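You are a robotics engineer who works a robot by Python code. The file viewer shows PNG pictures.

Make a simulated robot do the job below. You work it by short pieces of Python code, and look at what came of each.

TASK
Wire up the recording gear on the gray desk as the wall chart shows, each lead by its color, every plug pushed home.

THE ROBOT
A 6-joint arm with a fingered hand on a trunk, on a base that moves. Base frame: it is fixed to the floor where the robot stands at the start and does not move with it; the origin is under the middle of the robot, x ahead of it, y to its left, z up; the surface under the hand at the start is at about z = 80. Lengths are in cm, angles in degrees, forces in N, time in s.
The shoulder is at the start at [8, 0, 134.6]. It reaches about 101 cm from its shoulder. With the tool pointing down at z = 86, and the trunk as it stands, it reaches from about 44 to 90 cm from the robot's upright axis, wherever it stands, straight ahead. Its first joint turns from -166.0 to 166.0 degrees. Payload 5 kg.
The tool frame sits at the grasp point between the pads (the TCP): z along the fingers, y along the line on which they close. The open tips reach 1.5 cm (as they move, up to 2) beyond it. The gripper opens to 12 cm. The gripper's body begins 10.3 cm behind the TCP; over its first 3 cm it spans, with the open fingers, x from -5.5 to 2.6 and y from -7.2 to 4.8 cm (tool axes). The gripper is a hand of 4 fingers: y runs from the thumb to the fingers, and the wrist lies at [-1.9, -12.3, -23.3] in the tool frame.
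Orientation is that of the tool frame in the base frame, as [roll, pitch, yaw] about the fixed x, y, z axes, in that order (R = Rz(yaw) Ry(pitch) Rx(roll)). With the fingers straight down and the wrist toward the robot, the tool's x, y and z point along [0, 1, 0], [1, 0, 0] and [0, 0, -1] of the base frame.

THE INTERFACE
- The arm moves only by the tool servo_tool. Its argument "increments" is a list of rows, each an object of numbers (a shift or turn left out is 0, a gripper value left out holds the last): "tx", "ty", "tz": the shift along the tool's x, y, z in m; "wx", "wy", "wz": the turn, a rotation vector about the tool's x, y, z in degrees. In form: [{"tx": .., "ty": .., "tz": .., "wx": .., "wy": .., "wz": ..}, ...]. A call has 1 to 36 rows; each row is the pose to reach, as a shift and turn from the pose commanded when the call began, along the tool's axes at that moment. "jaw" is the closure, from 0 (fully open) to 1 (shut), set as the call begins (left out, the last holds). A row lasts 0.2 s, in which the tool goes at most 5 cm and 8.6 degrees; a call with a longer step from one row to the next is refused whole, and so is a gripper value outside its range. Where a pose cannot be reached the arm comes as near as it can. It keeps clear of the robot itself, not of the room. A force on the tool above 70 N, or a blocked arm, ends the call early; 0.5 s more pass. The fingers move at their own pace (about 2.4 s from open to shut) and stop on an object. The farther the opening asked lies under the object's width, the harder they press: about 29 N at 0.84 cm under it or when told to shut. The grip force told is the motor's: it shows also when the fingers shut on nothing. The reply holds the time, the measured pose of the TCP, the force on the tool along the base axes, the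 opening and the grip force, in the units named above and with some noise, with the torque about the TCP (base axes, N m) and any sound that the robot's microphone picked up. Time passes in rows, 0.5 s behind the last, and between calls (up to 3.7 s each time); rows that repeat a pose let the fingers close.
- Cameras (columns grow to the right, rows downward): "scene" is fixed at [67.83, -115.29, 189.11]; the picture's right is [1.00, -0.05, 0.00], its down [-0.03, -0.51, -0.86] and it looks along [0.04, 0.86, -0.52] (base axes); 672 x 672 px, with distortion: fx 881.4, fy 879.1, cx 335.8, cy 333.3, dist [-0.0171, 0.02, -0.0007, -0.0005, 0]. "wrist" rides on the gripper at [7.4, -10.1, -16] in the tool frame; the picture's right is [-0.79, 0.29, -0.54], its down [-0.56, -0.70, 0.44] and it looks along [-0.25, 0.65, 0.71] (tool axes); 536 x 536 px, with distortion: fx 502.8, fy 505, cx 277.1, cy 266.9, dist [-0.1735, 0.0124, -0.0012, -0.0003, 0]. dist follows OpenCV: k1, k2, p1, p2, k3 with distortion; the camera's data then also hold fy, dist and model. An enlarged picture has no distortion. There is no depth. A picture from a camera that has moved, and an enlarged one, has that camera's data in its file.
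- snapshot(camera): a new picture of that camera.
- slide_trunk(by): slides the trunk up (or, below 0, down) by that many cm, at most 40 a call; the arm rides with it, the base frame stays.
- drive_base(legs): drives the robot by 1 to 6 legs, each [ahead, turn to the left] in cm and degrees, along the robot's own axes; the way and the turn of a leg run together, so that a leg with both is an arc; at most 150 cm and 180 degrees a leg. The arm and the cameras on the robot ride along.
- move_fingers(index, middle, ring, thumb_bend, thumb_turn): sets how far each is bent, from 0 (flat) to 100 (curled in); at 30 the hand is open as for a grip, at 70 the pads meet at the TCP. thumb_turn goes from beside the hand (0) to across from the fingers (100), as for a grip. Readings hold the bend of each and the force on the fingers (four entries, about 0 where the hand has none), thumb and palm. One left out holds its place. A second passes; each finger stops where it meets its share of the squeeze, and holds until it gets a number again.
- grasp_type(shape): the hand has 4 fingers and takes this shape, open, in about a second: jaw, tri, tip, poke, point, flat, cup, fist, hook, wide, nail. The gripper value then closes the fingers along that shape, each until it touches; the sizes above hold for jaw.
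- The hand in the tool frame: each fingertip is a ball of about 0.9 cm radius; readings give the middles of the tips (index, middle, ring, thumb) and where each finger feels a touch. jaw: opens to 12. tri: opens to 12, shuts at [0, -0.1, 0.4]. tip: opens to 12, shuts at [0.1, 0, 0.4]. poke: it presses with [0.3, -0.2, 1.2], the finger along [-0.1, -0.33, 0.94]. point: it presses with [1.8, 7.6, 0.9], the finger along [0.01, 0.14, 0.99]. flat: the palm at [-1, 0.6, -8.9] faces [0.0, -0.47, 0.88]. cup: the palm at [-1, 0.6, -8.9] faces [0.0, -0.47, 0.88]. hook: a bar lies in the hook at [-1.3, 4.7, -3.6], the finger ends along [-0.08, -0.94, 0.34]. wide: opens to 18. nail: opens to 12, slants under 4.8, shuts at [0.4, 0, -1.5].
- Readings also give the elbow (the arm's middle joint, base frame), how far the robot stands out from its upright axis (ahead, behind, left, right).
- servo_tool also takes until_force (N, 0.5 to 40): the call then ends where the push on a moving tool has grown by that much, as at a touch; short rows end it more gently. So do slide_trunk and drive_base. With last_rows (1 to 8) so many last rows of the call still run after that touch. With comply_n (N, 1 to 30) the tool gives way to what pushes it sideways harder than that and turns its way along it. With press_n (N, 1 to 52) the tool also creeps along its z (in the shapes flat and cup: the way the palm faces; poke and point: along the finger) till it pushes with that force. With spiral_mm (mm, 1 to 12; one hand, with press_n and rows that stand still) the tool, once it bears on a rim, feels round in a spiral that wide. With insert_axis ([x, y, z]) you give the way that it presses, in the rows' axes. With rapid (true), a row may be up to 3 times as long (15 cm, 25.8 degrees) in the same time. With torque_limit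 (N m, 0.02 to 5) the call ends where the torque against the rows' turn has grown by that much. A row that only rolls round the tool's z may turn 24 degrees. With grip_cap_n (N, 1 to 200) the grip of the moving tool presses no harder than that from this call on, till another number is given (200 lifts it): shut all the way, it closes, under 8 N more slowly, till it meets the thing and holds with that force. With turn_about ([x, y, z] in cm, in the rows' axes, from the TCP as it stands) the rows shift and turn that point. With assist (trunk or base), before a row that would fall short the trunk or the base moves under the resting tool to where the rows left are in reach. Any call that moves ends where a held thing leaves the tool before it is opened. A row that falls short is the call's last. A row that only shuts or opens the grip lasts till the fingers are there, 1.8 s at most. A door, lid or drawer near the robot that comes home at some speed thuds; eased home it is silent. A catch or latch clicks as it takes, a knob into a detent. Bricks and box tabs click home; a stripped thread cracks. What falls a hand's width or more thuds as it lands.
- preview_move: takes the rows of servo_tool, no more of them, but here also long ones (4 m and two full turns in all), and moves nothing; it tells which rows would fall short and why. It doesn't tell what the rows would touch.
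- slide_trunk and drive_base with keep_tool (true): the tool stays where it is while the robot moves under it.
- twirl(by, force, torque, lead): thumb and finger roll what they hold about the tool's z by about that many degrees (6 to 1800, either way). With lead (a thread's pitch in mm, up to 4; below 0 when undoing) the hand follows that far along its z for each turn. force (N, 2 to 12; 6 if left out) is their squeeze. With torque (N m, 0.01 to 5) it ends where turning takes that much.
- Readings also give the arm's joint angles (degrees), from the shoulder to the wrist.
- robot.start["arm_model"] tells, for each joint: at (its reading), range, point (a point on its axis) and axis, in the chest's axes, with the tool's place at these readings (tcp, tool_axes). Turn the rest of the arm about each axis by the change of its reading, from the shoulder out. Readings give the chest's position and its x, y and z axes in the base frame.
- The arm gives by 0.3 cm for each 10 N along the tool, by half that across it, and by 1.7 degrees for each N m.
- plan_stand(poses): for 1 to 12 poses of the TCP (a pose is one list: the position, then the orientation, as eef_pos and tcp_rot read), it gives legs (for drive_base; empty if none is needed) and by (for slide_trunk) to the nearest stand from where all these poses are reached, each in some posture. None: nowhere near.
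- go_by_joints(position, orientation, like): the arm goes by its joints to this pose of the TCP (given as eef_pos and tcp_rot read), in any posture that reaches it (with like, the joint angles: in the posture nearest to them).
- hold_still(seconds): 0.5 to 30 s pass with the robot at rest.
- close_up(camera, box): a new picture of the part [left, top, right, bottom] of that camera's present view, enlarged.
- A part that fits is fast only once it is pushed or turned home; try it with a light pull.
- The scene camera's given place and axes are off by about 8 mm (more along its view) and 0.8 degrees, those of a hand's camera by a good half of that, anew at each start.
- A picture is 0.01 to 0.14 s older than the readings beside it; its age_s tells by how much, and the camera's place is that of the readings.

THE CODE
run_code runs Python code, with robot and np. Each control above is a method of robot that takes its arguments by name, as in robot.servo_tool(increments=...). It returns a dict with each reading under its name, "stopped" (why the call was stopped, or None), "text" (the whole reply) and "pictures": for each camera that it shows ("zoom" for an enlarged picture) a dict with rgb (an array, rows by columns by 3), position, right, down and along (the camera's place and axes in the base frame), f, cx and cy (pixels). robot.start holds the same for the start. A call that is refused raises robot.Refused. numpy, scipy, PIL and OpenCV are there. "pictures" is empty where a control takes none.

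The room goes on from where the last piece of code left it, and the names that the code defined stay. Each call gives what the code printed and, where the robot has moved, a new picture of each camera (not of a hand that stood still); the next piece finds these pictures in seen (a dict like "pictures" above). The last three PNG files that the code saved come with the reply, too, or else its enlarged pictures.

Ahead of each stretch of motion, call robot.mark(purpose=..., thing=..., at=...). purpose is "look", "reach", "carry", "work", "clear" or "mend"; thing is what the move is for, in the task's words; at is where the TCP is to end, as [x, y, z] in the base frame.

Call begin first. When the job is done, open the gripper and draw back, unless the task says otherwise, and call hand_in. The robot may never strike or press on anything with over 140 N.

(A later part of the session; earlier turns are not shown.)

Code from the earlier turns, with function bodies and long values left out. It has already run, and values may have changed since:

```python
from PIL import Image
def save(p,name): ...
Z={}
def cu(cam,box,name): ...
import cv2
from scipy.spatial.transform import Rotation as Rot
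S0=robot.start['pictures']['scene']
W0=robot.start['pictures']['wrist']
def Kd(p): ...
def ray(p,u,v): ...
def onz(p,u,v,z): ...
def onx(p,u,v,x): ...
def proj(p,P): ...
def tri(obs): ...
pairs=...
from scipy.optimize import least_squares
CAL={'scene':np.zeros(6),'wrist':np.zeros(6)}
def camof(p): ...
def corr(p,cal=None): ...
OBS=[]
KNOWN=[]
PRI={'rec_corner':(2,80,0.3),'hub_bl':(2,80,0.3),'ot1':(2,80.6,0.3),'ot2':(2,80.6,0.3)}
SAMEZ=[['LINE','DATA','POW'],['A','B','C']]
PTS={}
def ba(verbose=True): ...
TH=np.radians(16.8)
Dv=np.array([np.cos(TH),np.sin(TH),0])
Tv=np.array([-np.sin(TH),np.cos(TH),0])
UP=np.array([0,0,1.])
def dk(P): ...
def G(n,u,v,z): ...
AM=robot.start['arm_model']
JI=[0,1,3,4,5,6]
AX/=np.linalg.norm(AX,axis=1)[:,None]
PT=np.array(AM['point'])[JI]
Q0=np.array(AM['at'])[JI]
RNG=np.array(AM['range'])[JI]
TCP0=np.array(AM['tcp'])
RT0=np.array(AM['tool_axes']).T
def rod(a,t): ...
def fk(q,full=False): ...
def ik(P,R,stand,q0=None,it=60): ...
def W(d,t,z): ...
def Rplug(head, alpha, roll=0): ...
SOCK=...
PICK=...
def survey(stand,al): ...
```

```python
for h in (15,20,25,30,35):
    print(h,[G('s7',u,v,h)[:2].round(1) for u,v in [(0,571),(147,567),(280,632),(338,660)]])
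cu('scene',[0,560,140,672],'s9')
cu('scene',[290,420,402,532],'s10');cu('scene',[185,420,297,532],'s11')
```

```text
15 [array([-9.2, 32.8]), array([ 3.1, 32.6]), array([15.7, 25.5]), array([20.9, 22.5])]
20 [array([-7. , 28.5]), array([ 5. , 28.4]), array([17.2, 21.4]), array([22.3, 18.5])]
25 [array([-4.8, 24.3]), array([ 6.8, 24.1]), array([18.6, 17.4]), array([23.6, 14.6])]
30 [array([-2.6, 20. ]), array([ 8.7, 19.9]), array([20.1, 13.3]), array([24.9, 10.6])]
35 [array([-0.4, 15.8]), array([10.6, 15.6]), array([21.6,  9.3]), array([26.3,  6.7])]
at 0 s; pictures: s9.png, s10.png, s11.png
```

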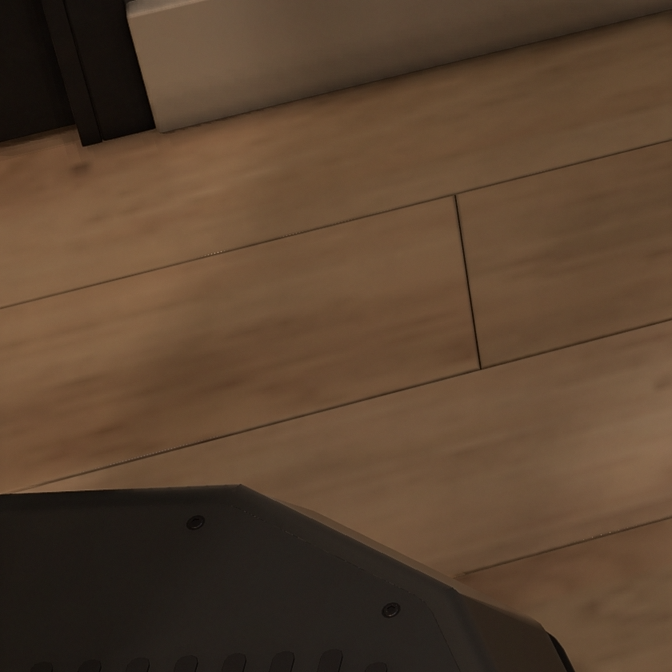

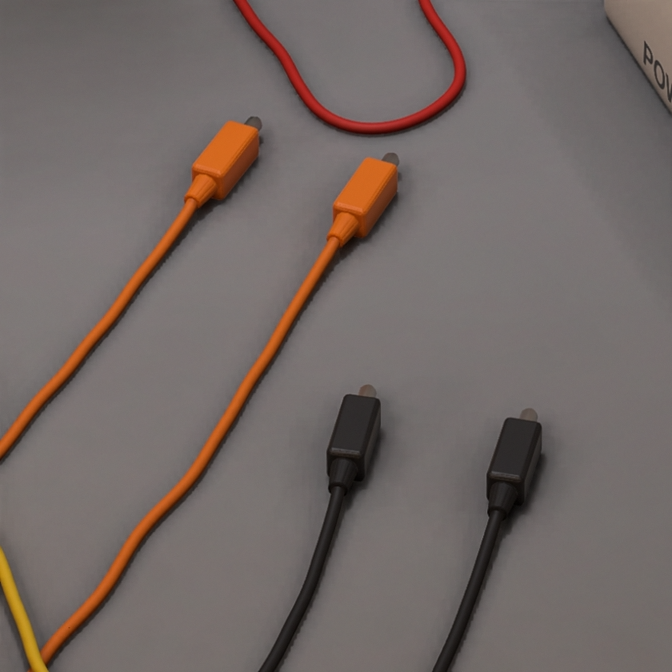

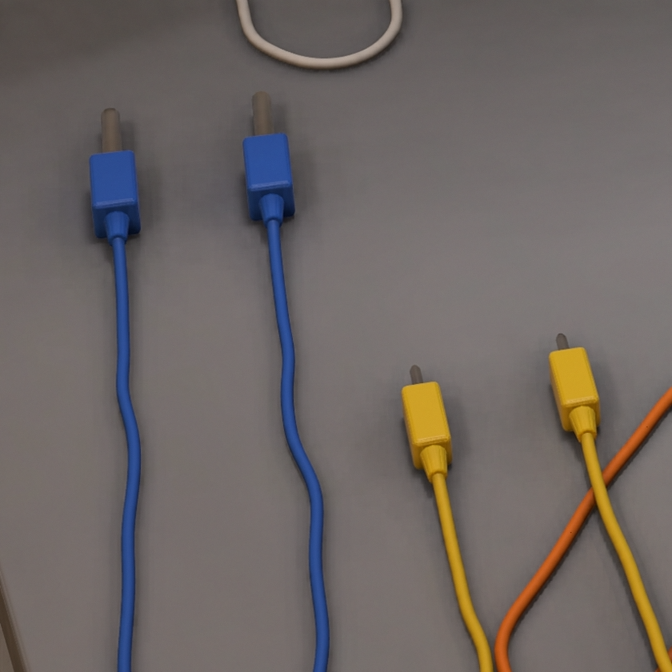

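```python
robot.mark(purpose='reach',thing='orange lead plug',at=[75.5,18.8,81.2])
r=robot.grasp_type(shape='tip');print(r['text'])
cu('scene',[215,205,345,335],'h1')
```

```text
time_s: 0.9
eef_pos: [62.78, 34.15, 108.4]
tcp_rot: [179.9, 0.1, 90.0]
ft_force: [0.3, 0.4, 0.4]
wrist_torque: [-0.01, 0.04, -0.01]
gripper_width: 11.65
gripper_force: 0.1
shape: tip
bend: [32.0, 90.0, 94.0, 30.0, 97.0]
finger forces: [0.1, 0.0, 0.1, 0.0, 0.0, 0.0]
fingertips: [[-0.01, 6.4, 0.5], [-1.16, -0.42, -4.93], [-3.35, -0.74, -6.29], [-0.08, -6.99, 0.18]]
joint angles: [-37.2, 41.7, 0.0, 101.8, -22.9, -110.8, 22.7]
elbow: [31.66, 18.2, 106.39]
trunk travel left (down, up): [-62.5, 21.5]
robot x, y, heading: [0.09, -0.14, 0.1]
stands out: [70.4, 29.6, 43.3, 33.8]
chest position: [0.02, -0.03, 134.55]
chest axes: [[1.0, 0.0, 0.0], [0.0, 1.0, -0.0001], [0.0, 0.0001, 1.0]]
at 1 s; pictures: scene, wrist, h1.png
```

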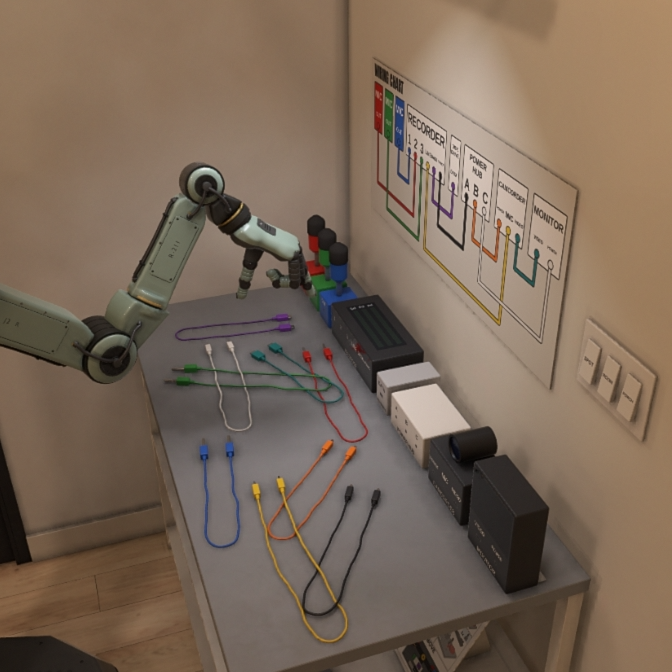

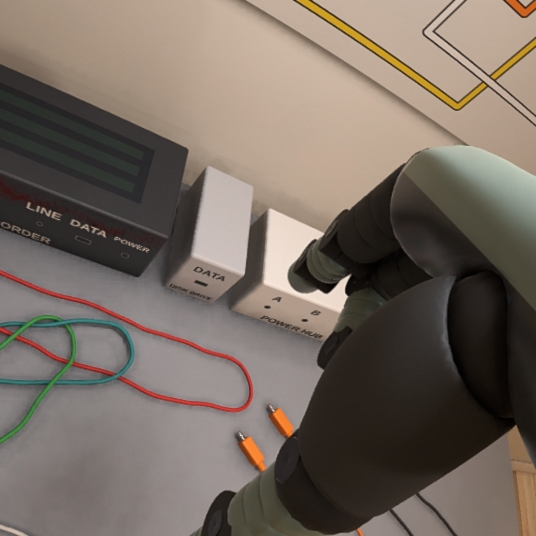

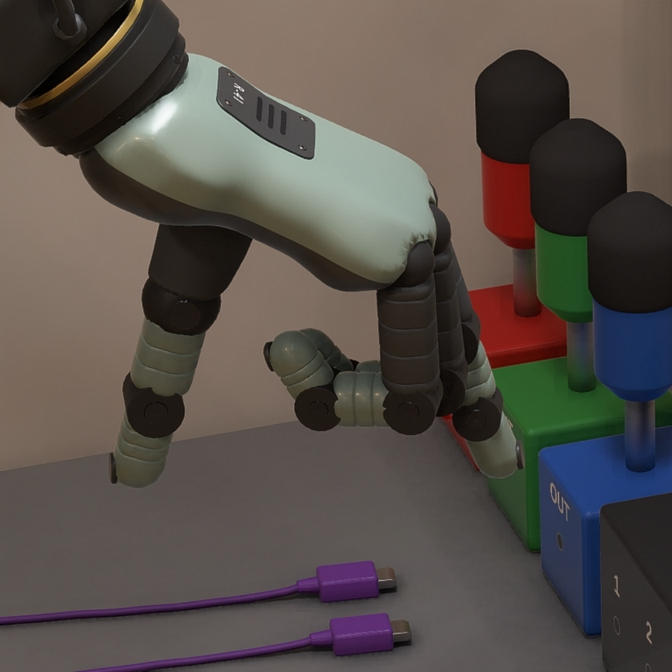

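```python
from scipy.spatial.transform import Slerp
LAST={'r':r}
def pose(r=None):
    r=r or LAST['r'];return np.array(r['eef_pos'],float),Rot.from_euler('xyz',r['tcp_rot'],degrees=True).as_matrix()
def brief(r):
    LAST['r']=r;P,R=pose(r)
    print('t',r['time_s'],'stop:',r['stopped'],'| DTz',dk(P),'rot',r['tcp_rot'],'| F(DTz)',dk(np.array(r['ft_force'])),'w',r['gripper_width'],'gf',r['gripper_force'],'q',r['joint angles'] if 'joint angles' in r else r.get('joint_angles'))
    known=('time_s','eef_pos','tcp_rot','ft_force','wrist_torque','gripper_width','gripper_force','shape','bend','finger forces','fingertips','joint angles','elbow','trunk travel','robot x','stands out','chest')
    for l in r['text'].split('\n'):
        if not l.startswith(known):print('   >',l)
    return r
def rows_from(path,P0,R0):
    out=[]
    for P,R in path:
        t=R0.T@(P-P0)/100;w=np.degrees(Rot.from_matrix(R0.T@R).as_rotvec())
        out.append(dict(tx=float(t[0]),ty=float(t[1]),tz=float(t[2]),wx=float(w[0]),wy=float(w[1]),wz=float(w[2])))
    return out
def mkpath(wps,P0,R0,v=3.5,w=7.0,blend=3.0,nmax=36):
    # flowing path through way points (P,R) with rounded corners and eased ends
    Ps=[P0]+[a for a,b in wps];Rs=[R0]+[b for a,b in wps]
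    seg=[max(np.linalg.norm(Ps[i+1]-Ps[i])/v,np.degrees(Rot.from_matrix(Rs[i].T@Rs[i+1]).magnitude())/w,1e-3) for i in range(len(wps))]
    s=np.r_[0,np.cumsum(seg)];sl=Slerp(s,Rot.from_matrix(np.array(Rs)));Pa=np.array(Ps)
    def lin(u):return np.array([np.interp(u,s,Pa[:,k]) for k in range(3)]).T
    T=s[-1];n=int(min(nmax,np.ceil(T+min(2.0,T*0.8+0.5))));n=max(n,1)
    e=min(2.0,n/2.0)
    tt=np.linspace(0,n,400);vel=np.minimum(1,np.minimum(tt,n-tt)/e+0.02);c=np.r_[0,np.cumsum((vel[1:]+vel[:-1])/2)];c=c/c[-1]*T
    out=[]
    for u in np.interp(np.arange(1,n+1),tt,c):
        b=min(blend/v,u,T-u);b=max(b,0)
        out.append((lin(np.linspace(u-b,u+b,9)).mean(0),sl([min(max(u,0),T)]).as_matrix()[0]))
    out[-1]=(Ps[-1],Rs[-1]);return out
def stand_now():
    r=LAST['r'];c=r['chest position'] if 'chest position' in r else r['chest_position'];ax=r['chest axes'] if 'chest axes' in r else r['chest_axes']
    return (c[0],c[1],np.degrees(np.arctan2(ax[0][1],ax[0][0])),c[2])
def q_now():
    r=LAST['r'];return np.array(r['joint angles'] if 'joint angles' in r else r['joint_angles'])[JI]
def check(path,st=None,q=None,show=False):
    st=st or stand_now();q=q_now() if q is None else q;worst=0;mdq=0
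    for P,R in path:
        q2,e,ps=ik(P,R,st,q);mdq=max(mdq,np.abs(q2-q).max());q=q2;worst=max(worst,e)
        if show:print(dk(P),q.round(0),round(e,2),'elbow',dk(ps[2]).round(0),'wrist',dk(ps[4]).round(0))
    return worst,mdq,q
def go(wps,v=3.5,w=7.0,blend=3.0,hold=0,force=False,**kw):
    P0,R0=pose();path=mkpath(wps,P0,R0,v,w,blend,36-hold);path+= [path[-1]]*hold
    worst,mdq,q=check(path)
    if worst>0.3 and not force:
        check(path,show=True);raise RuntimeError('path not reachable %.2f'%worst)
    return brief(robot.servo_tool(increments=rows_from(path,P0,R0),**kw))
print([k for k in r.keys()])
AL=35
for n,a in dict(o2f=(382,162),o2b=(349,208),o1f=(242.5,125.5),o1b=(206.5,170.5)).items():print(n,dk(G('s10',*a,81.2)))
c=(G('s10',382,162,81.2)+G('s10',349,208,81.2))/2;d=dk(G('s10',382,162,81.2)-G('s10',349,208,81.2));hd=np.degrees(np.arctan2(d[1],d[0]));print(dk(c),hd)
st=(7.5,0,0,134.55)
P0,R0=pose();Ph=c.copy();Ph[2]=87.5
path=mkpath([(Ph,Rplug(hd,AL))],P0+[7.5,0,0],R0)
print(check(path,st,show=True))
```

```text
['stopped', 'text', 'time_s', 'eef_pos', 'tcp_rot', 'ft_force', 'wrist_torque', 'gripper_width', 'gripper_force', 'shape', 'bend', 'finger forces', 'fingertips', 'joint angles', 'elbow', 'trunk travel left (down, up)', 'robot x, y, heading', 'stands out', 'chest position', 'chest axes', 'pictures']
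o2f [78.55 -3.12 81.2 ]
o2b [76.74 -4.97 81.2 ]
o1f [74.89  0.21 81.2 ]
o1b [73.03 -1.62 81.2 ]
[77.65 -4.05 81.2 ] 45.65446833097201
[ 77.17  11.83 107.7 ] [ -37.   40.  103.  -22. -110.   24.] 0.02 elbow [ 42.   5. 106.] wrist [ 65.  13. 131.]
[ 77.21  10.27 105.71] [ -34.   37.  105.  -20. -107.   27.] 0.0 elbow [ 41.   4. 104.] wrist [ 64.  11. 129.]
[ 77.28   8.23 103.12] [ -32.   32.  107.  -18. -103.   32.] 0.0 elbow [ 39.   2. 102.] wrist [ 63.   8. 125.]
[ 77.34   6.2  100.54] [-29.  28. 109. -15. -98.  36.] 0.0 elbow [ 37.   0. 100.] wrist [ 62.   6. 122.]
[77.4   4.17 97.95] [-26.  24. 109. -13. -92.  40.] 0.0 elbow [34. -1. 99.] wrist [ 62.   3. 119.]
[77.46  2.13 95.36] [-23.  20. 109. -11. -86.  44.] 0.0 elbow [32. -3. 98.] wrist [ 61.   1. 116.]
[77.52  0.1  92.78] [-20.  16. 108.  -8. -79.  48.] 0.0 elbow [30. -4. 97.] wrist [ 60.  -2. 112.]
[77.58 -1.93 90.19] [-18.  13. 106.  -6. -72.  51.] 0.0 elbow [28. -4. 96.] wrist [ 59.  -4. 109.]
[77.63 -3.5  88.2 ] [-15.  11. 105.  -5. -67.  53.] 0.0 elbow [26. -5. 95.] wrist [ 59.  -6. 106.]
[77.65 -4.05 87.5 ] [-15.  10. 104.  -4. -65.  54.] 0.02 elbow [26. -5. 95.] wrist [ 58.  -6. 105.]
(np.float64(0.01572949363086623), np.float64(6.890959389031494), array([-14.63,  10.12, 103.9 ,  -4.09, -65.06,  54.26]))
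at 1 s; pictures: none, as the robot has not moved
```

```python
robot.mark(purpose='reach',thing='orange lead plug',at=[float(x) for x in Ph])
brief(robot.drive_base(legs=[[7.5,0]]))
r=go([(Ph,Rplug(hd,AL))],jaw=0.75)
print(r['text'])
```

```text
t 2.1 stop: None | DTz [ 76.88  12.61 108.56] rot [179.8, 0.1, 90.0] | F(DTz) [-0.65 -0.43  1.1 ] w 11.65 gf 0.1 q [-37.2, 41.7, 0.0, 101.8, -22.9, -110.8, 22.7]
t 4.4 stop: None | DTz [77.79 -4.1  87.48] rot [-179.5, -34.9, 62.1] | F(DTz) [-0.25 -0.13  0.3 ] w 2.71 gf 0.1 q [-14.4, 10.5, 0.0, 103.3, -3.7, -65.1, 54.1]
   > joints allow a turn about the tool's z of: [90.0, -200.0]
time_s: 4.4
eef_pos: [75.65, 18.56, 87.48]
tcp_rot: [-179.5, -34.9, 62.1]
ft_force: [-0.2, -0.2, 0.3]
wrist_torque: [0.03, 0.01, -0.01]
gripper_width: 2.71
gripper_force: 0.1
shape: tip
bend: [59.0, 93.0, 95.0, 60.0, 100.0]
finger forces: [0.1, 0.1, 0.0, 0.0, 0.0, 0.1]
fingertips: [[0.19, 2.43, 0.42], [-1.11, -0.32, -5.58], [-3.25, -0.82, -6.5], [0.03, -2.54, 0.45]]
joint angles: [-14.4, 10.5, 0.0, 103.3, -3.7, -65.1, 54.1]
elbow: [26.31, 2.81, 95.48]
joints allow a turn about the tool's z of: [90.0, -200.0]
trunk travel left (down, up): [-62.5, 21.5]
robot x, y, heading: [7.48, -0.17, -0.1]
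stands out: [72.8, 29.6, 33.8, 33.8]
chest position: [7.41, -0.15, 134.63]
chest axes: [[1.0, 0.0, 0.0], [0.0, 1.0, 0.0], [0.0, 0.0, 1.0]]
at 4 s; pictures: scene, wrist
```

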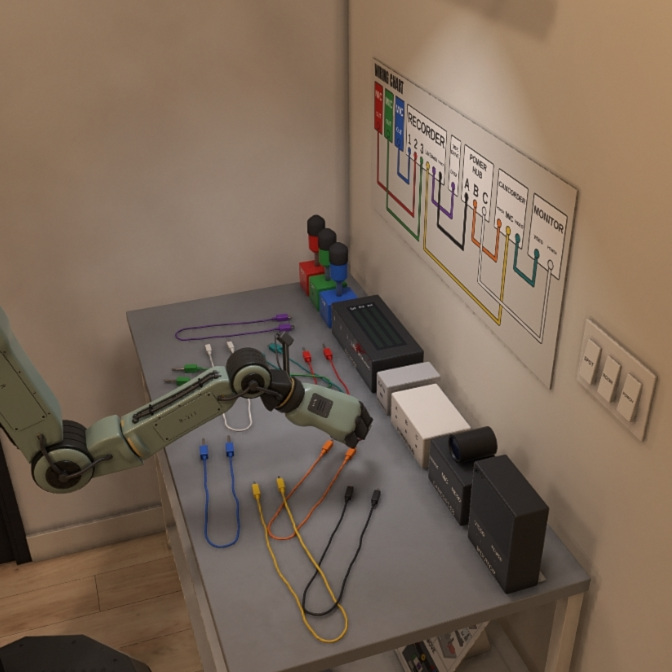

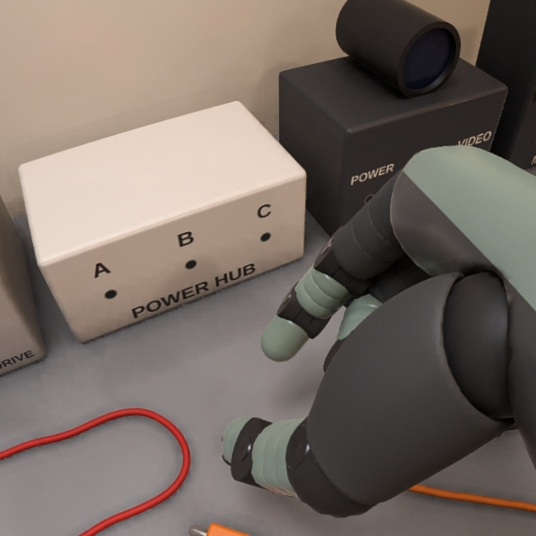

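```python
Z['W1']=seen['wrist'];Z['S1']=seen['scene'];POSE={'W1':pose()}
cu('wrist',[90,170,290,370],'w4');cu('wrist',[170,300,406,536],'w5');cu('scene',[280,370,392,482],'s12')
for n in 'ABC':print(n,proj(corr(Z['w4']),PTS[n]))
P,R=pose()
for i in (0,3):
    X=P+R@np.array(LAST['r']['fingertips'][i]);print(proj(corr(Z['w5']),X),proj(corr(Z['s12']),X),Z['w5']['f']*0.9/np.linalg.norm(X-Z['w5']['position']))
```

```text
A [[ 69.93 324.2 ]]
B [[286.62 245.84]]
C [[480.9  174.54]]
[[250.45  57.47]] [[505.85 348.45]] 43.43530792191367
[[177.09 281.29]] [[361.92 312.6 ]] 48.61505501021604
at 4 s; pictures: w4.png, w5.png, s12.png
```

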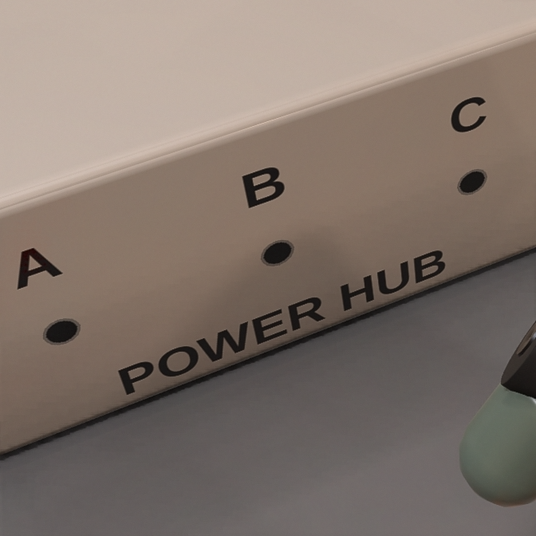

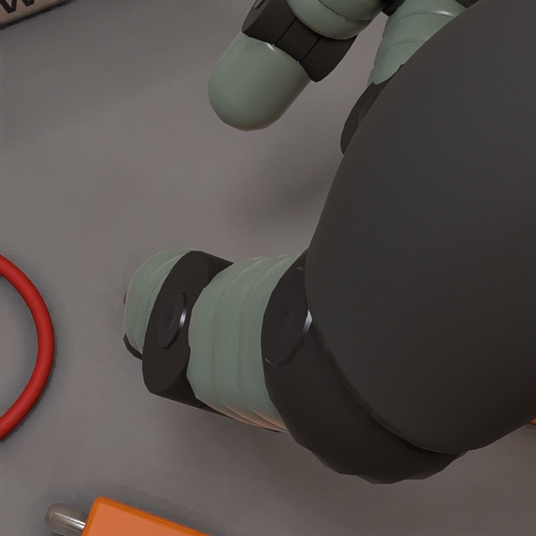

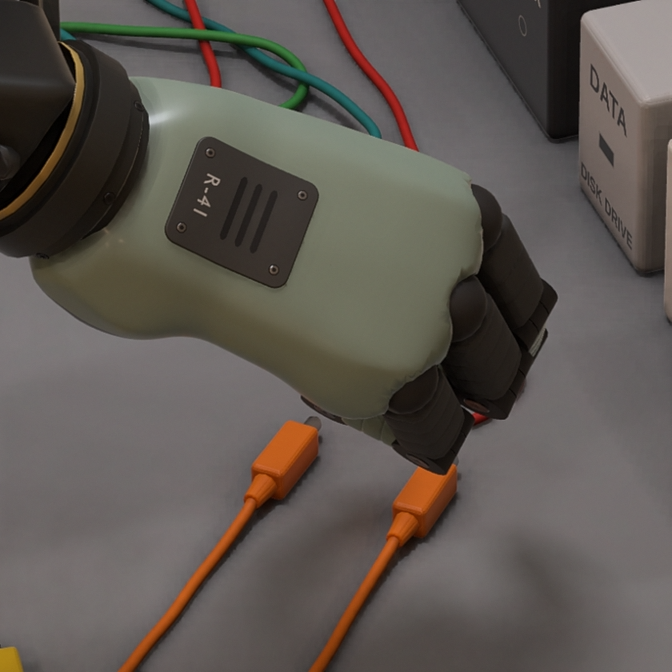

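```python
from scipy import ndimage as ndi
def hole(name,u,v,win=25,dark=True):
    g=Z[name]['rgb'].astype(float).mean(2);u0,v0=int(round(u)),int(round(v))
    a,b=max(v0-win,0),max(u0-win,0);s=ndi.gaussian_filter(g[a:v0+win+1,b:u0+win+1],0.7)
    bg=np.median(np.r_[s[0],s[-1],s[:,0],s[:,-1]])
    if dark:m=s<(bg+s.min())/2
    else:m=ndi.binary_fill_holes(ndi.binary_closing(s>bg+0.35*(s.max()-bg),iterations=2))
    l,n=ndi.label(m);k=l[v0-a,u0-b]
    if k==0:k=1+np.argmax([(l==i+1).sum() for i in range(n)])
    yy,xx=np.nonzero(l==k);return float(xx.mean()+b),float(yy.mean()+a),len(xx)
def addobs(name,pt,u,v,s=1.5):
    global OBS
    OBS=[o for o in OBS if not(o[0]==name and o[1]==pt)]+[(name,pt,u,v,s)]
for nm,pt,u,v,w_ in [('w4','A',62,331,24),('w4','B',277,253,24),('w4','C',472,181,24),('w2','A',289,311,14),('w2','B',388,346,13),('w2','C',479,378,13),('s3','A',156,219,14),('s3','B',214,306,14),('s3','C',276,397,14),('w2','DD',114,249,20),('s2','DD',337,509,20)]:
    h=hole(nm,u,v,w_);print(nm,pt,np.round(h,1));addobs(nm,pt,h[0],h[1],1.5)
# index ball outline
g=Z['w5']['rgb'].astype(float);gr=ndi.gaussian_filter(g[...,1]-g[...,0],1.0)
pts=[]
for a in np.radians(np.arange(60,215,8)):
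    rr=np.arange(25,60,0.25);pr=ndi.map_coordinates(gr,[88+rr*np.sin(a),250+rr*np.cos(a)],order=1);k=np.argmin(np.gradient(pr));pts.append((250+rr[k]*np.cos(a),88+rr[k]*np.sin(a)))
pts=np.array(pts);s=least_squares(lambda x:np.hypot(*(pts-x[:2]).T)-x[2],[250,88,41],loss='soft_l1');print(s.x,np.abs(s.fun).max())
ba()
for n in PTS:print(n,dk(PTS[n]))
P,R=pose();q=corr(Z['w5'])
for (u,v),zz in (((s.x[0],s.x[1]),0.42),((170,298),0.45)):
    o,d=ray(q,u,v);o=R.T@(o-P);d=R.T@d;print('tool',o+d*(zz-o[2])/d[2], o+d*(0.1-o[0])/d[0])
```

```text
w4 A [ 61.3 331.3 546. ]
w4 B [277.1 252.6 471. ]
w4 C [471.8 181.6 407. ]
w2 A [288.8 310.4 107. ]
w2 B [387.5 345.5  97. ]
w2 C [478.9 378.1  85. ]
s3 A [156.3 219.8 108. ]
s3 B [214.5 306.  115. ]
s3 C [275.8 396.6 122. ]
w2 DD [113.8 248.3 267. ]
s2 DD [337.3 509.7 202. ]
[245.66  87.87  38.12] 1.5987202557948237
cal {'scene': array([-0.15, -0.62, -0.07, -0.15, -0.07,  0.35]), 'wrist': array([ 0.16, -0.02,  0.05,  0.06, -0.2 , -0.1 ])} sd [0.18 0.2  0.4  0.57 0.55 0.93 0.24 0.23 0.28 0.22 0.25 0.33] rms 0.22
A [89.06  0.75 83.44]
B [89.06 -4.22 83.44]
C [89.06 -9.21 83.43]
DATA [89.03 21.07 83.51]
DD [89.04  8.71 83.47]
LINE [89.04 25.23 83.51]
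POW [89.05 16.89 83.51]
dd_top [89.22  5.82 87.25]
hub_bl [89.27  3.49 79.91]
hub_tl [89.19  3.58 87.26]
ot1 [75.89  1.33 80.53]
ot2 [79.48 -1.97 80.58]
rec_corner [89.33 14.32 80.13]
rec_top [89.27 14.41 88.34]
tool [0.22 1.84 0.42] [0.1  2.05 0.7 ]
tool [ 0.2  -2.75  0.45] [ 0.1  -2.64  0.69]
at 4 s; pictures: none, as the robot has not moved
```

```python
TIPC=np.array([0.1,-0.05,0.44])  # point midway between the two tip balls, tool frame
f_=G('s10',382,162,81.2);b_=G('s10',349,208,81.2);c=(f_+b_)/2;d=dk(f_-b_);hd=np.degrees(np.arctan2(d[1],d[0]));print(dk(c),hd,np.linalg.norm(f_-b_))
Rg=Rplug(hd,AL);fw=(f_-b_)/np.linalg.norm(f_-b_)
ball=c-0.1*fw;ball[2]=81.6
Pg=ball-Rg@TIPC
robot.mark(purpose='reach',thing='orange lead plug',at=[float(x) for x in Pg-[0,0,.7]])
go([(Pg,Rg)],v=2.5)
P0,R0=pose()
path=[(P0-np.array([0,0,0.15*k]),R0) for k in range(1,10)]
r=brief(robot.servo_tool(increments=rows_from(path,P0,R0),until_force=2.5))
P,R=pose();print([ (P+R@np.array(t))[2] for t in r['fingertips']],r['finger forces'])
cu('wrist',[170,280,406,516],'w6');cu('scene',[280,400,392,512],'s13')
```

```text
[77.83 -3.81 81.2 ] 45.708334312317724 2.5960315772457423
t 5.7 stop: None | DTz [77.61 -4.2  81.8 ] rot [179.9, -35.1, 62.6] | F(DTz) [ 0.82 -0.04 -0.9 ] w 2.74 gf 0.1 q [-14.4, 8.3, 0.0, 96.5, -4.3, -55.6, 54.7]
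   > joints allow a turn about the tool's z of: [140.0, -190.0]
t 7.0 stop: stopped in row 4: the force on the tool changed by as much as was asked; the commanded pose now lies on the row's line, as far along as the tool got | DTz [77.49 -4.27 81.58] rot [179.9, -35.1, 62.6] | F(DTz) [-0.4 -0.3 -0.8] w 2.74 gf 0.0 q [-14.4, 8.2, 0.0, 96.1, -4.3, -55.3, 54.8]
   > touch: [-, -, -, [-0.72, -2.77, 1.53]]
   > joints allow a turn about the tool's z of: [140.0, -190.0]
   > stopped in row 4: the force on the tool changed by as much as was asked; the commanded pose now lies on the row's line, as far along as the tool got
[np.float64(81.34909853391693), np.float64(85.399939368928), np.float64(85.02802708366205), np.float64(81.29452840534172)] [0.0, 0.0, 0.0, 0.0, 0.3, 0.1]
at 7 s; pictures: scene, wrist, w6.png, s13.png
```

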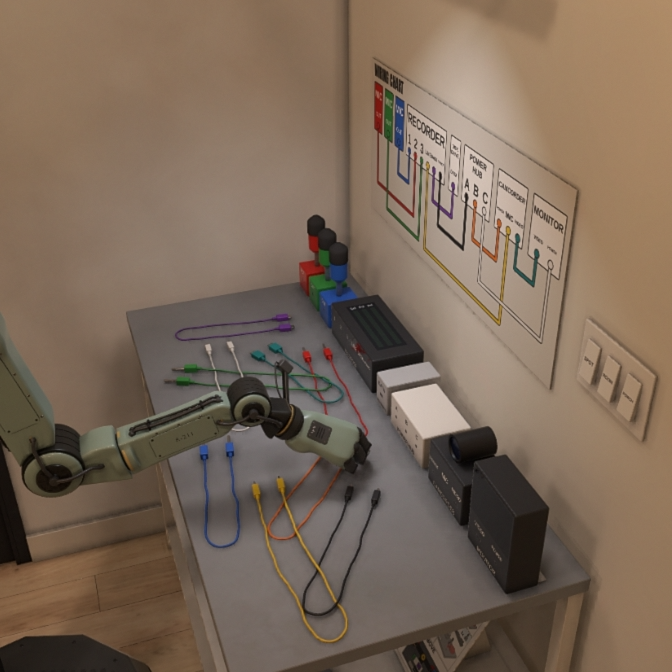

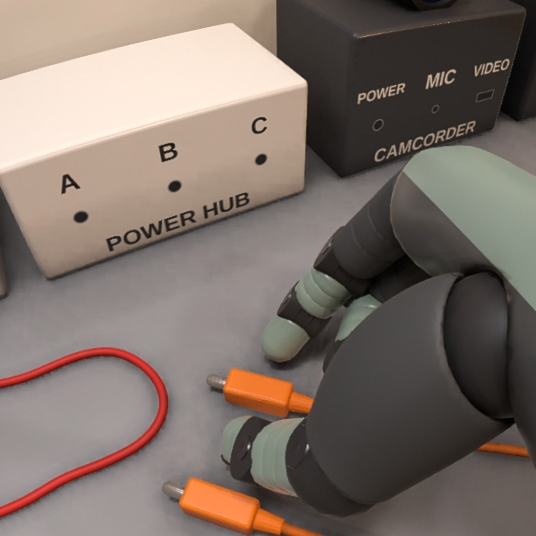

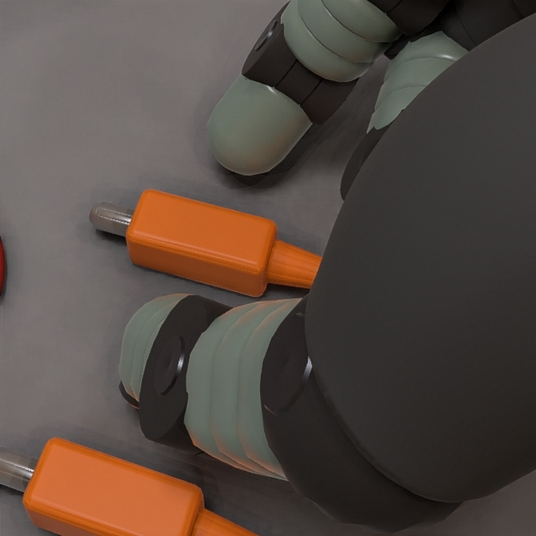

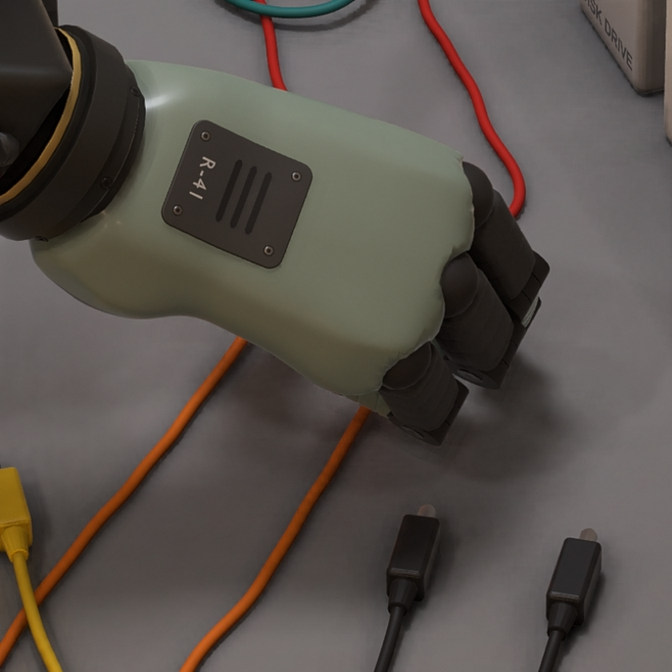

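```python
from scipy.spatial import ConvexHull
POSE['w6']=pose();Z['W2']=seen['wrist']
_i=np.arange(160)+.5;_ph=np.arccos(1-2*_i/160);_t=np.pi*(1+5**.5)*_i
SPH=np.vstack([np.c_[np.cos(_t)*np.sin(_ph),np.sin(_t)*np.sin(_ph),np.cos(_ph)],np.eye(3),-np.eye(3)])
def body_pts(dm):
    L,w,h,r=dm['L'],dm['w'],dm['h'],dm.get('r',0.12)
    c=np.where(SPH>=0,[-r,w/2-r,h/2-r],[-L+r,-w/2+r,-h/2+r]);pts=c+r*SPH
    return pts
def corner_c(dm):
    L,w,h,r=dm['L'],dm['w'],dm['h'],dm.get('r',0.12)
    return np.array([[x,y,z] for x in(-r,-L+r) for y in(w/2-r,-w/2+r) for z in(h/2-r,-h/2+r)]),r
def tip_pts(dm):
    lt=dm['lt']
    if 'rt' in dm:
        a=np.linspace(0,2*np.pi,32,endpoint=False);c=np.c_[np.cos(a),np.sin(a)]*dm['rt'];ch=dm.get('ch',0.12)
        return np.vstack([np.c_[np.zeros(32),c],np.c_[np.full(32,lt-ch),c],np.c_[np.full(32,lt),c*(1-ch/dm['rt'])]])
    return np.array([[x,y*dm['tw']/2,z*dm['th']/2] for x in(0,lt) for y in(1,-1) for z in(1,-1)])
def like(rgb,col):
    g=rgb.astype(float)+4
    if col=='black':return -np.log(g.mean(2))*1.2
    if col=='white':return np.log(g.mean(2))*2
    ref=dict(orange=(205,95,30),yellow=(205,165,35),red=(175,30,28),green=(45,115,35),blue=(28,65,140),teal=(25,100,95),purple=(100,35,125))[col]
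    ref=np.array(ref,float);bg=np.array([118,110,108.]);c=g/g.sum(2,keepdims=True);d=ref/ref.sum()-bg/bg.sum()
    return np.clip(((c-bg/bg.sum())@d)/(d@d),-0.1,1.0)
def Rpl(yaw,pitch=0,roll=0):
    # plug axes (x to the tip, y left, z up); yaw from the desk's depth axis, pitch nose up
    return rod(UP,TH+np.radians(yaw))@rod(np.array([0,1.,0]),-np.radians(pitch))@rod(np.array([1.,0,0]),np.radians(roll))
def silh(q,P,R,dm,n=90):
    C,r=corner_c(dm);Cw=P+C@R.T;uv=proj(q,Cw);rp=r*q['f']/((Cw-q['position'])@q['along'])
    H=ConvexHull(uv).vertices;out=[]
    per=sum(np.linalg.norm(uv[H[i]]-uv[H[i-1]]) for i in range(len(H)))
    for i in range(len(H)):
        a,b=H[i-1],H[i];e=uv[b]-uv[a];l=np.linalg.norm(e);nn=np.array([e[1],-e[0]])/l
        for t in np.linspace(0.04,0.96,max(2,int(n*l/per))):out.append((a,b,t,nn))
    return out
def sil_xy(q,P,R,dm,S):
    C,r=corner_c(dm);Cw=P+C@R.T;uv=proj(q,Cw);rp=r*q['f']/((Cw-q['position'])@q['along'])
    return np.array([uv[a]*(1-t)+uv[b]*t+nn*(rp[a]*(1-t)+rp[b]*t) for a,b,t,nn in S])
def fitplug(views,col,dm,x0,free,sig,fdims=(),rng=(10,6,4,3),excl=None,extra=None,quiet=False):
    # x: D,T,z of the front face's middle, yaw, pitch, roll
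    x=np.array(x0,float);dm=dict(dm);LK={v:ndi.gaussian_filter(like(Z[v]['rgb'],col),0.8) for v in views};Q={v:corr(Z[v]) for v in views}
    def unpack(p):
        y=x.copy();y[list(free)]=p[:len(free)];d=dict(dm)
        for k,val in zip(fdims,p[len(free):]):d[k]=val
        return y,d
    for rg in rng:
        E=[]
        for v in views:
            P,R=W(*x[:3]),Rpl(*x[3:]);S=silh(Q[v],P,R,dm);xy=sil_xy(Q[v],P,R,dm,S);keep=[];tg=[]
            ss=np.arange(-rg-2,rg+2.01,0.25)
            for s_,p_ in zip(S,xy):
                if excl and any(b[0]<=p_[0]<=b[2] and b[1]<=p_[1]<=b[3] for b in excl.get(v,[])):continue
                pr=ndi.map_coordinates(LK[v],[p_[1]+ss*s_[3][1],p_[0]+ss*s_[3][0]],order=1,mode='nearest');gd=pr[:-12]-pr[12:];k=np.argmax(gd)
                if gd[k]>0.2 and 0<k<len(gd)-1:
                    m=(gd>0.8*gd[k])&(np.abs(np.arange(len(gd))-k)<10);keep.append(s_);tg.append(p_+s_[3]*np.average(ss[6:-6][m],weights=gd[m]))
            if keep:E.append((v,keep,np.array(tg)))
        def res(p):
            y,d=unpack(p);P,R=W(*y[:3]),Rpl(*y[3:]);r=[]
            for v,S,tg in E:r+=list(((sil_xy(Q[v],P,R,d,S)-tg)*np.array([s_[3] for s_ in S])).sum(1)/1.0)
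            r+=list((y[list(free)]-np.array(x0)[list(free)])/np.array(sig))
            if extra:r+=list(extra(y,d))
            return np.array(r)
        s=least_squares(res,np.r_[x[list(free)],[dm[k] for k in fdims]],loss='cauchy',f_scale=1.0)
        x,dm=unpack(s.x)
    if not quiet:print('fit',x,{k:round(float(dm[k]),3) for k in fdims},'n',[len(e[1]) for e in E],'med',np.median(np.abs(s.fun)).round(2),'sd',np.sqrt(np.diag(np.linalg.pinv(s.jac.T@s.jac))).round(3).tolist())
    return x,dm
def overlay(v,x,dm,name=None,pts=(),up=1):
    q=corr(Z[v]);im=cv2.resize(Z[v]['rgb'],None,fx=up,fy=up,interpolation=cv2.INTER_CUBIC).copy();f=lambda uv:np.round(((uv+.5)*up-.5)*16).astype(np.int32)
    if x is not None:
        P,R=W(*x[:3]),Rpl(*x[3:])
        for pp,c in((body_pts(dm),(0,255,255)),(tip_pts(dm),(255,0,255))):
            uv=proj(q,P+pp@R.T);cv2.polylines(im,[f(uv[ConvexHull(uv).vertices])],True,c,1,cv2.LINE_AA,4)
    for X in pts:
        uv=f(proj(q,X)[0]);cv2.circle(im,tuple(int(a) for a in uv),32,(0,255,0),1,cv2.LINE_AA,4)
    Image.fromarray(im).save((name or v+'_o')+'.png')
DM={'barrel':dict(L=2.8,w=1.25,h=1.25,r=0.12,lt=1.0,rt=0.275)}
cu('wrist',[190,330,324,464],'w7');cu('wrist',[40,140,290,270],'w8');cu('wrist',[345,30,515,200],'w9')
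fr=dk(c+1.4*fw)
x,dm=fitplug(['w7'],'orange',DM['barrel'],[fr[0],fr[1],80.62,hd,0,0],[0,1,3],[1,1,10],fdims=('L','w','h'),rng=(25,12,6,3),extra=lambda y,d:[(d['w']-d['h'])/0.01])
overlay('w7',x,dm)
x2,dm2=fitplug(['s10'],'orange',dm,[fr[0],fr[1],80.62,hd,0,0],[0,1,3],[1,1,10],fdims=('L','w','h'),extra=lambda y,d:[(d['w']-d['h'])/0.01])
P,R=pose();print('ball mid',dk(P+R@TIPC),'in plug frame',Rpl(*x[3:]).T@(P+R@TIPC-W(*x[:3])))
```

```text
fit [78.81 -2.8  80.62 45.71  0.    0.  ] {'L': 100.487, 'w': 1.159, 'h': 1.159} n [] med 0.0 sd [1.0, 1.0, 10.0, 0.0, 0.005, 0.005]
fit [78.81 -2.8  80.62 45.71  0.    0.  ] {'L': 222.461, 'w': 0.862, 'h': 0.862} n [] med 0.0 sd [1.0, 1.0, 10.0, 0.0, 0.005, 0.005]
ball mid [77.69 -4.   81.28] in plug frame [-1.64 -0.03  0.66]
at 7 s; pictures: w8.png, w9.png, w7_o.png
```

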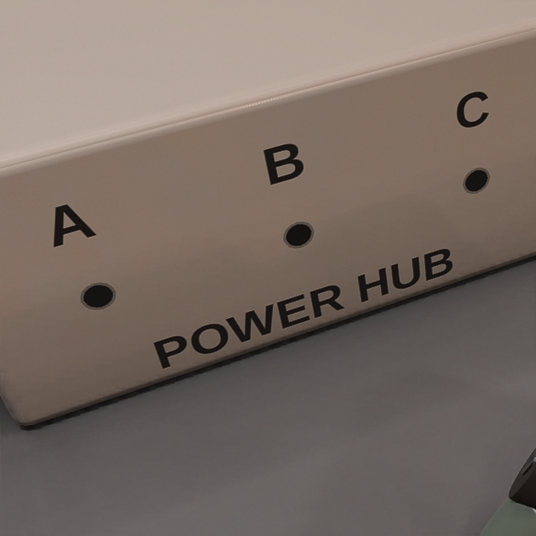

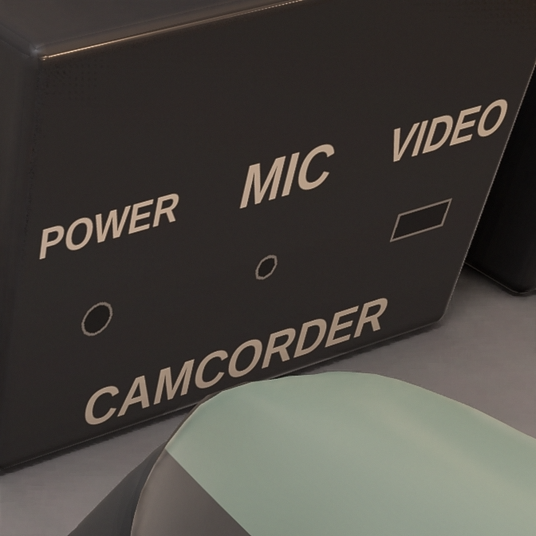

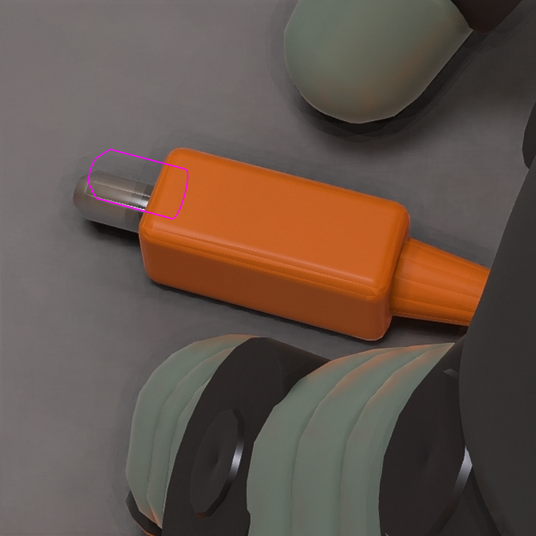

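```python
for nm,pt,u,v,w_,dark in [('w8','A',98,296,24,1),('w8','B',299,235,24,1),('w8','C',476,180,22,1),('w9','CP',97,318,26,0),('w9','CM',266,267,22,0),('w9','CV',421,220,36,0),('s4','CP',65,79,14,0),('s4','CM',115,155,12,0),('s4','CV',169,233,24,0)]:
    h=hole(nm,u,v,w_,dark);print(nm,pt,np.round(h,1));addobs(nm,pt,h[0],h[1],1.5)
SAMEZ=[['LINE','DATA','POW','DD','A','B','C','CP','CM','CV','MV','MP','R1','R2','R3','MB','MG','MR']]
# top-face corners of the orange plug in both cameras
for pt,a,b in [('o2fl',(146,224),(366,160)),('o2fr',(174,155),(397,165)),('o2br',(404,208),(364,211)),('o2bl',(381,290),(334,205))]:
    addobs('w7',pt,*a,5);addobs('s10',pt,*b,2.5)
ba()
for n in PTS:print(n,dk(PTS[n]))
def dimprior(d0,s=0.15):
    return lambda y,d:[(d[k]-d0[k])/s for k in('L','w','h')]
fr=dk((PTS['o2fl']+PTS['o2fr'])/2+0.08*fw)
x,dm=fitplug(['w7'],'orange',DM['barrel'],[fr[0],fr[1],80.62,hd,0,0],[0,1,3],[.5,.5,5],rng=(20,12))
x,dm=fitplug(['w7'],'orange',DM['barrel'],x,[0,1,3],[.5,.5,5],fdims=('L','w','h'),rng=(12,6,3),extra=dimprior(DM['barrel']))
overlay('w7',x,dm)
x2,dm2=fitplug(['s10'],'orange',dm,x,[0,1,3],[.5,.5,5],fdims=('L','w','h'),extra=dimprior(DM['barrel']))
P,R=pose();print('ball mid',dk(P+R@TIPC),'in plug frame',Rpl(*x[3:]).T@(P+R@TIPC-W(*x[:3])))
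```

```text
w8 A [ 97.7 295.9 547. ]
w8 B [298.3 234.6 455. ]
w8 C [475.8 180.3 387. ]
w9 CP [ 96.6 318.5 767. ]
w9 CM [265.7 266.9 385. ]
w9 CV [ 420.2  219.6 1397. ]
s4 CP [65.8 85.4 32. ]
s4 CM [115.2 154.2  83. ]
s4 CV [188.1 215.7  79. ]
cal {'scene': array([-0.15, -0.59, -0.07, -0.14, -0.06, -0.15]), 'wrist': array([ 0.  , -0.02, -0.25,  0.12, -0.46, -0.17])} sd [0.16 0.19 0.34 0.55 0.51 0.68 0.21 0.22 0.23 0.18 0.22 0.28] rms 1.4
 outlier w9 CV [-1.51 -4.92]
 outlier s4 CP [ 0.97 -5.62]
 outlier s4 CV [-7.77 19.67]
A [89.19  0.66 83.43]
B [89.2  -4.35 83.43]
C [89.22 -9.36 83.44]
DATA [89.16 21.05 83.44]
DD [89.18  8.64 83.43]
LINE [89.17 25.23 83.43]
POW [89.19 16.85 83.43]
dd_top [89.37  5.75 87.23]
hub_bl [89.4   3.39 79.89]
hub_tl [89.34  3.49 87.24]
ot1 [75.98  1.18 80.53]
ot2 [79.59 -2.13 80.59]
rec_corner [89.45 14.26 80.09]
rec_top [89.42 14.38 88.31]
CM [ 89.2  -21.91  83.44]
CP [ 89.24 -17.35  83.43]
CV [ 89.5  -26.76  83.43]
o2bl [76.71 -4.31 80.97]
o2br [77.46 -4.98 81.  ]
o2fl [78.54 -2.44 80.97]
o2fr [79.28 -3.05 80.92]
fit [78.89 -2.7  80.62 46.59  0.    0.  ] {} n [75] med 0.94 sd [0.006, 0.005, 0.228]
fit [78.84 -2.65 80.62 46.49  0.    0.  ] {'L': 2.753, 'w': 1.133, 'h': 1.201} n [76] med 0.13 sd [0.005, 0.004, 0.141, 0.01, 0.017, 0.032]
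fit [78.87 -2.88 80.62 46.04  0.    0.  ] {'L': 2.75, 'w': 1.145, 'h': 1.196} n [80] med 0.12 sd [0.012, 0.02, 0.453, 0.035, 0.016, 0.031]
ball mid [77.69 -4.   81.28] in plug frame [-1.77 -0.09  0.66]
at 7 s; pictures: w7_o.png
```

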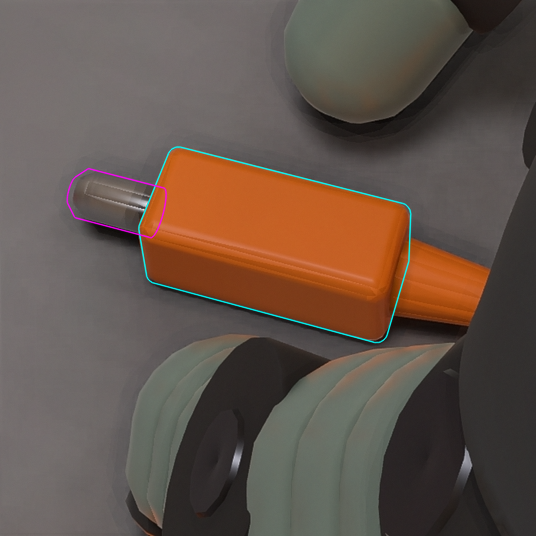

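```python
addobs('s4','CP',65,79,2);addobs('s4','CV',169.3,233,2);ba()
DM['barrel']=dict(L=2.75,w=1.15,h=1.15,r=0.12,lt=0.95,rt=0.275,ch=0.18)
robot.mark(purpose='reach',thing='orange lead plug',at=[float(a) for a in pose()[0]])
r=brief(robot.servo_tool(increments=[{}]*1 if False else [dict(tx=0)],jaw=1.0,grip_cap_n=15))
print(r['text'])
cu('wrist',[190,330,324,464],'w10')
```

```text
cal {'scene': array([-0.15, -0.58, -0.13, -0.15, -0.08, -0.17]), 'wrist': array([-0.01,  0.06, -0.09,  0.08, -0.47, -0.16])} sd [0.16 0.19 0.33 0.55 0.51 0.68 0.2  0.22 0.22 0.18 0.22 0.28] rms 0.3
t 8.5 stop: None | DTz [77.5  -4.26 81.58] rot [179.9, -35.1, 62.6] | F(DTz) [ 0.38 -0.12  0.9 ] w 0.48 gf 6.7 q [-14.4, 8.2, 0.0, 96.1, -4.3, -55.3, 54.8]
   > mean force: [-0.15, -0.27, 0.92]
   > touch: [[0.19, 0.38, 0.65], -, -, [0.03, -0.78, 0.63]]
   > joints allow a turn about the tool's z of: [140.0, -190.0]
time_s: 8.5
eef_pos: [75.42, 18.32, 81.58]
tcp_rot: [179.9, -35.1, 62.6]
ft_force: [0.4, 0.0, 0.9]
mean force: [-0.15, -0.27, 0.92]
wrist_torque: [0.02, 0.04, 0.0]
gripper_width: 0.48
gripper_force: 6.7
shape: tip
bend: [67.0, 96.0, 98.0, 67.0, 100.0]
finger forces: [6.9, 0.0, 0.0, 0.0, 7.2, 0.1]
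fingertips: [[0.23, 1.15, 0.51], [-1.08, -0.5, -6.19], [-3.29, -0.84, -7.13], [-0.05, -1.45, 0.39]]
touch: [[0.19, 0.38, 0.65], -, -, [0.03, -0.78, 0.63]]
joint angles: [-14.4, 8.2, 0.0, 96.1, -4.3, -55.3, 54.8]
elbow: [24.89, 2.61, 94.82]
joints allow a turn about the tool's z of: [140.0, -190.0]
trunk travel left (down, up): [-62.5, 21.5]
robot x, y, heading: [7.48, -0.17, -0.1]
stands out: [71.4, 29.6, 33.8, 33.8]
chest position: [7.4, -0.15, 134.63]
chest axes: [[1.0, 0.0, 0.0], [0.0, 1.0, 0.0], [0.0, 0.0, 1.0]]
at 8 s; pictures: scene, wrist, w10.png
```

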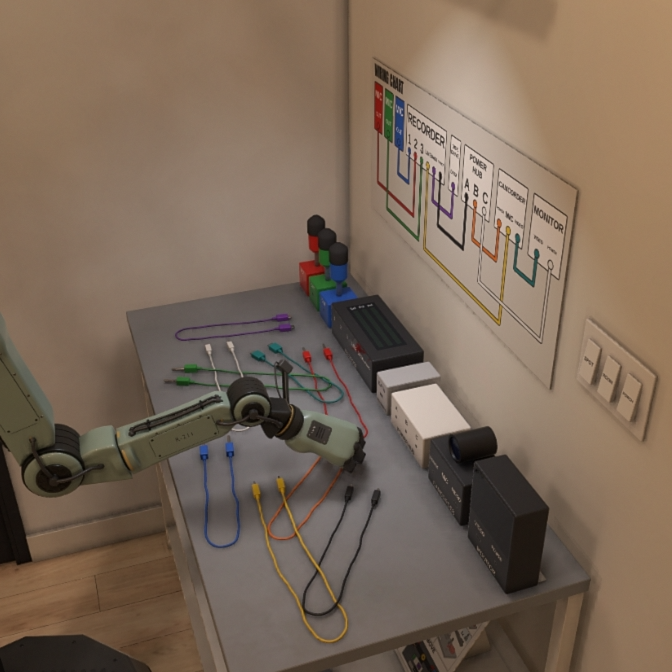

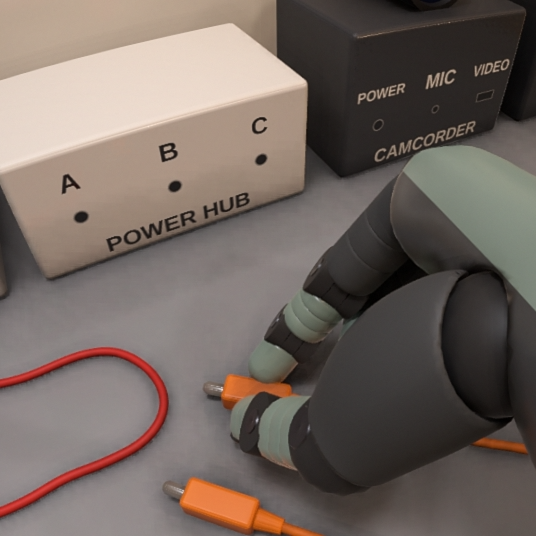

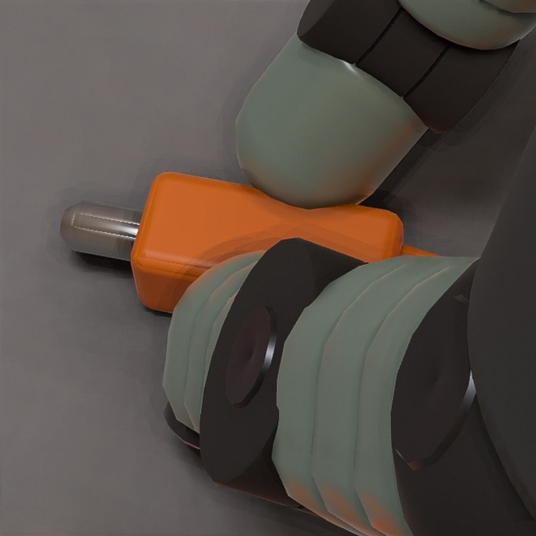

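```python
xg,_=fitplug(['w10'],'orange',DM['barrel'],x+[0.1,0.2,0,-3,0,0],[0,1,2,3,4,5],[.5,.5,.05,5,2,3],rng=(20,12,6,3),excl={'w10':[[175,245,536,536],[235,150,375,230]]})
overlay('w10',xg,DM['barrel'])
def inhand(x):
    P,R=pose();return R.T@(W(*x[:3])-P),R.T@Rpl(*x[3:])
def tool_for(ih,Pw,Rw):
    R=Rw@ih[1].T;return Pw-R@ih[0],R
def plug_now(ih):
    P,R=pose();Pw=P+R@ih[0];Rw=R@ih[1];e=Rot.from_matrix(rod(UP,-TH)@Rw).as_euler('ZYX',degrees=True);return np.r_[dk(Pw),e[0],-e[1],e[2]]
IH=inhand(xg);print(IH[0],plug_now(IH))
for n in ['A','B','C','CP','CM','CV','DD','POW','DATA','LINE']:print(n,dk(PTS[n]))
Pt,Rt=tool_for(IH,PTS['B']-2.6*Dv,Rpl(0))
P0,R0=pose()
robot.mark(purpose='carry',thing='orange lead plug to power hub B',at=[float(a) for a in Pt])
r=go([(P0+[0,0,2.2],R0),(Pt,Rt)],v=1.5,w=7,blend=1.5)
print(r['finger forces'],r['fingertips'])
cu('wrist',[130,290,330,490],'w11')
u,v=proj(corr(S0),PTS['B']-2*Dv)[0];cu('scene',[int(u-56),int(v-56),int(u+56),int(v+56)],'s14')
```

```text
fit [78.65 -2.38 80.61 51.19 -1.13  0.18] {} n [31] med 0.24 sd [0.024, 0.01, 0.043, 0.56, 0.954, 1.247]
[ 1.2  -0.49  2.03] [78.65 -2.38 80.61 51.19 -1.13  0.18]
A [89.21  0.65 83.45]
B [89.21 -4.36 83.46]
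C [89.22 -9.37 83.46]
CP [ 89.2  -17.32  83.46]
CM [ 89.19 -21.92  83.46]
CV [ 89.2  -26.55  83.46]
DD [89.2   8.62 83.46]
POW [89.22 16.84 83.46]
DATA [89.2  21.03 83.46]
LINE [89.21 25.21 83.46]
t 11.0 stop: None | DTz [84.6  -4.55 84.37] rot [179.9, -36.5, 11.3] | F(DTz) [0.22 0.04 0.5 ] w 0.53 gf 10.5 q [-30.6, 28.9, 0.0, 69.6, -47.2, -81.2, 122.0]
   > touch: [[0.08, 0.39, 0.53], -, -, [-0.14, -0.88, 0.58]]
   > joints allow a turn about the tool's z of: [70.0, -80.0]
[7.3, 0.0, 0.1, 0.1, 7.0, 0.1] [[0.38, 0.96, 0.51], [-1.04, -0.27, -6.89], [-3.27, -0.47, -7.65], [-0.01, -1.49, 0.31]]
at 11 s; pictures: scene, wrist, w10_o.png, w11.png, s14.png
```

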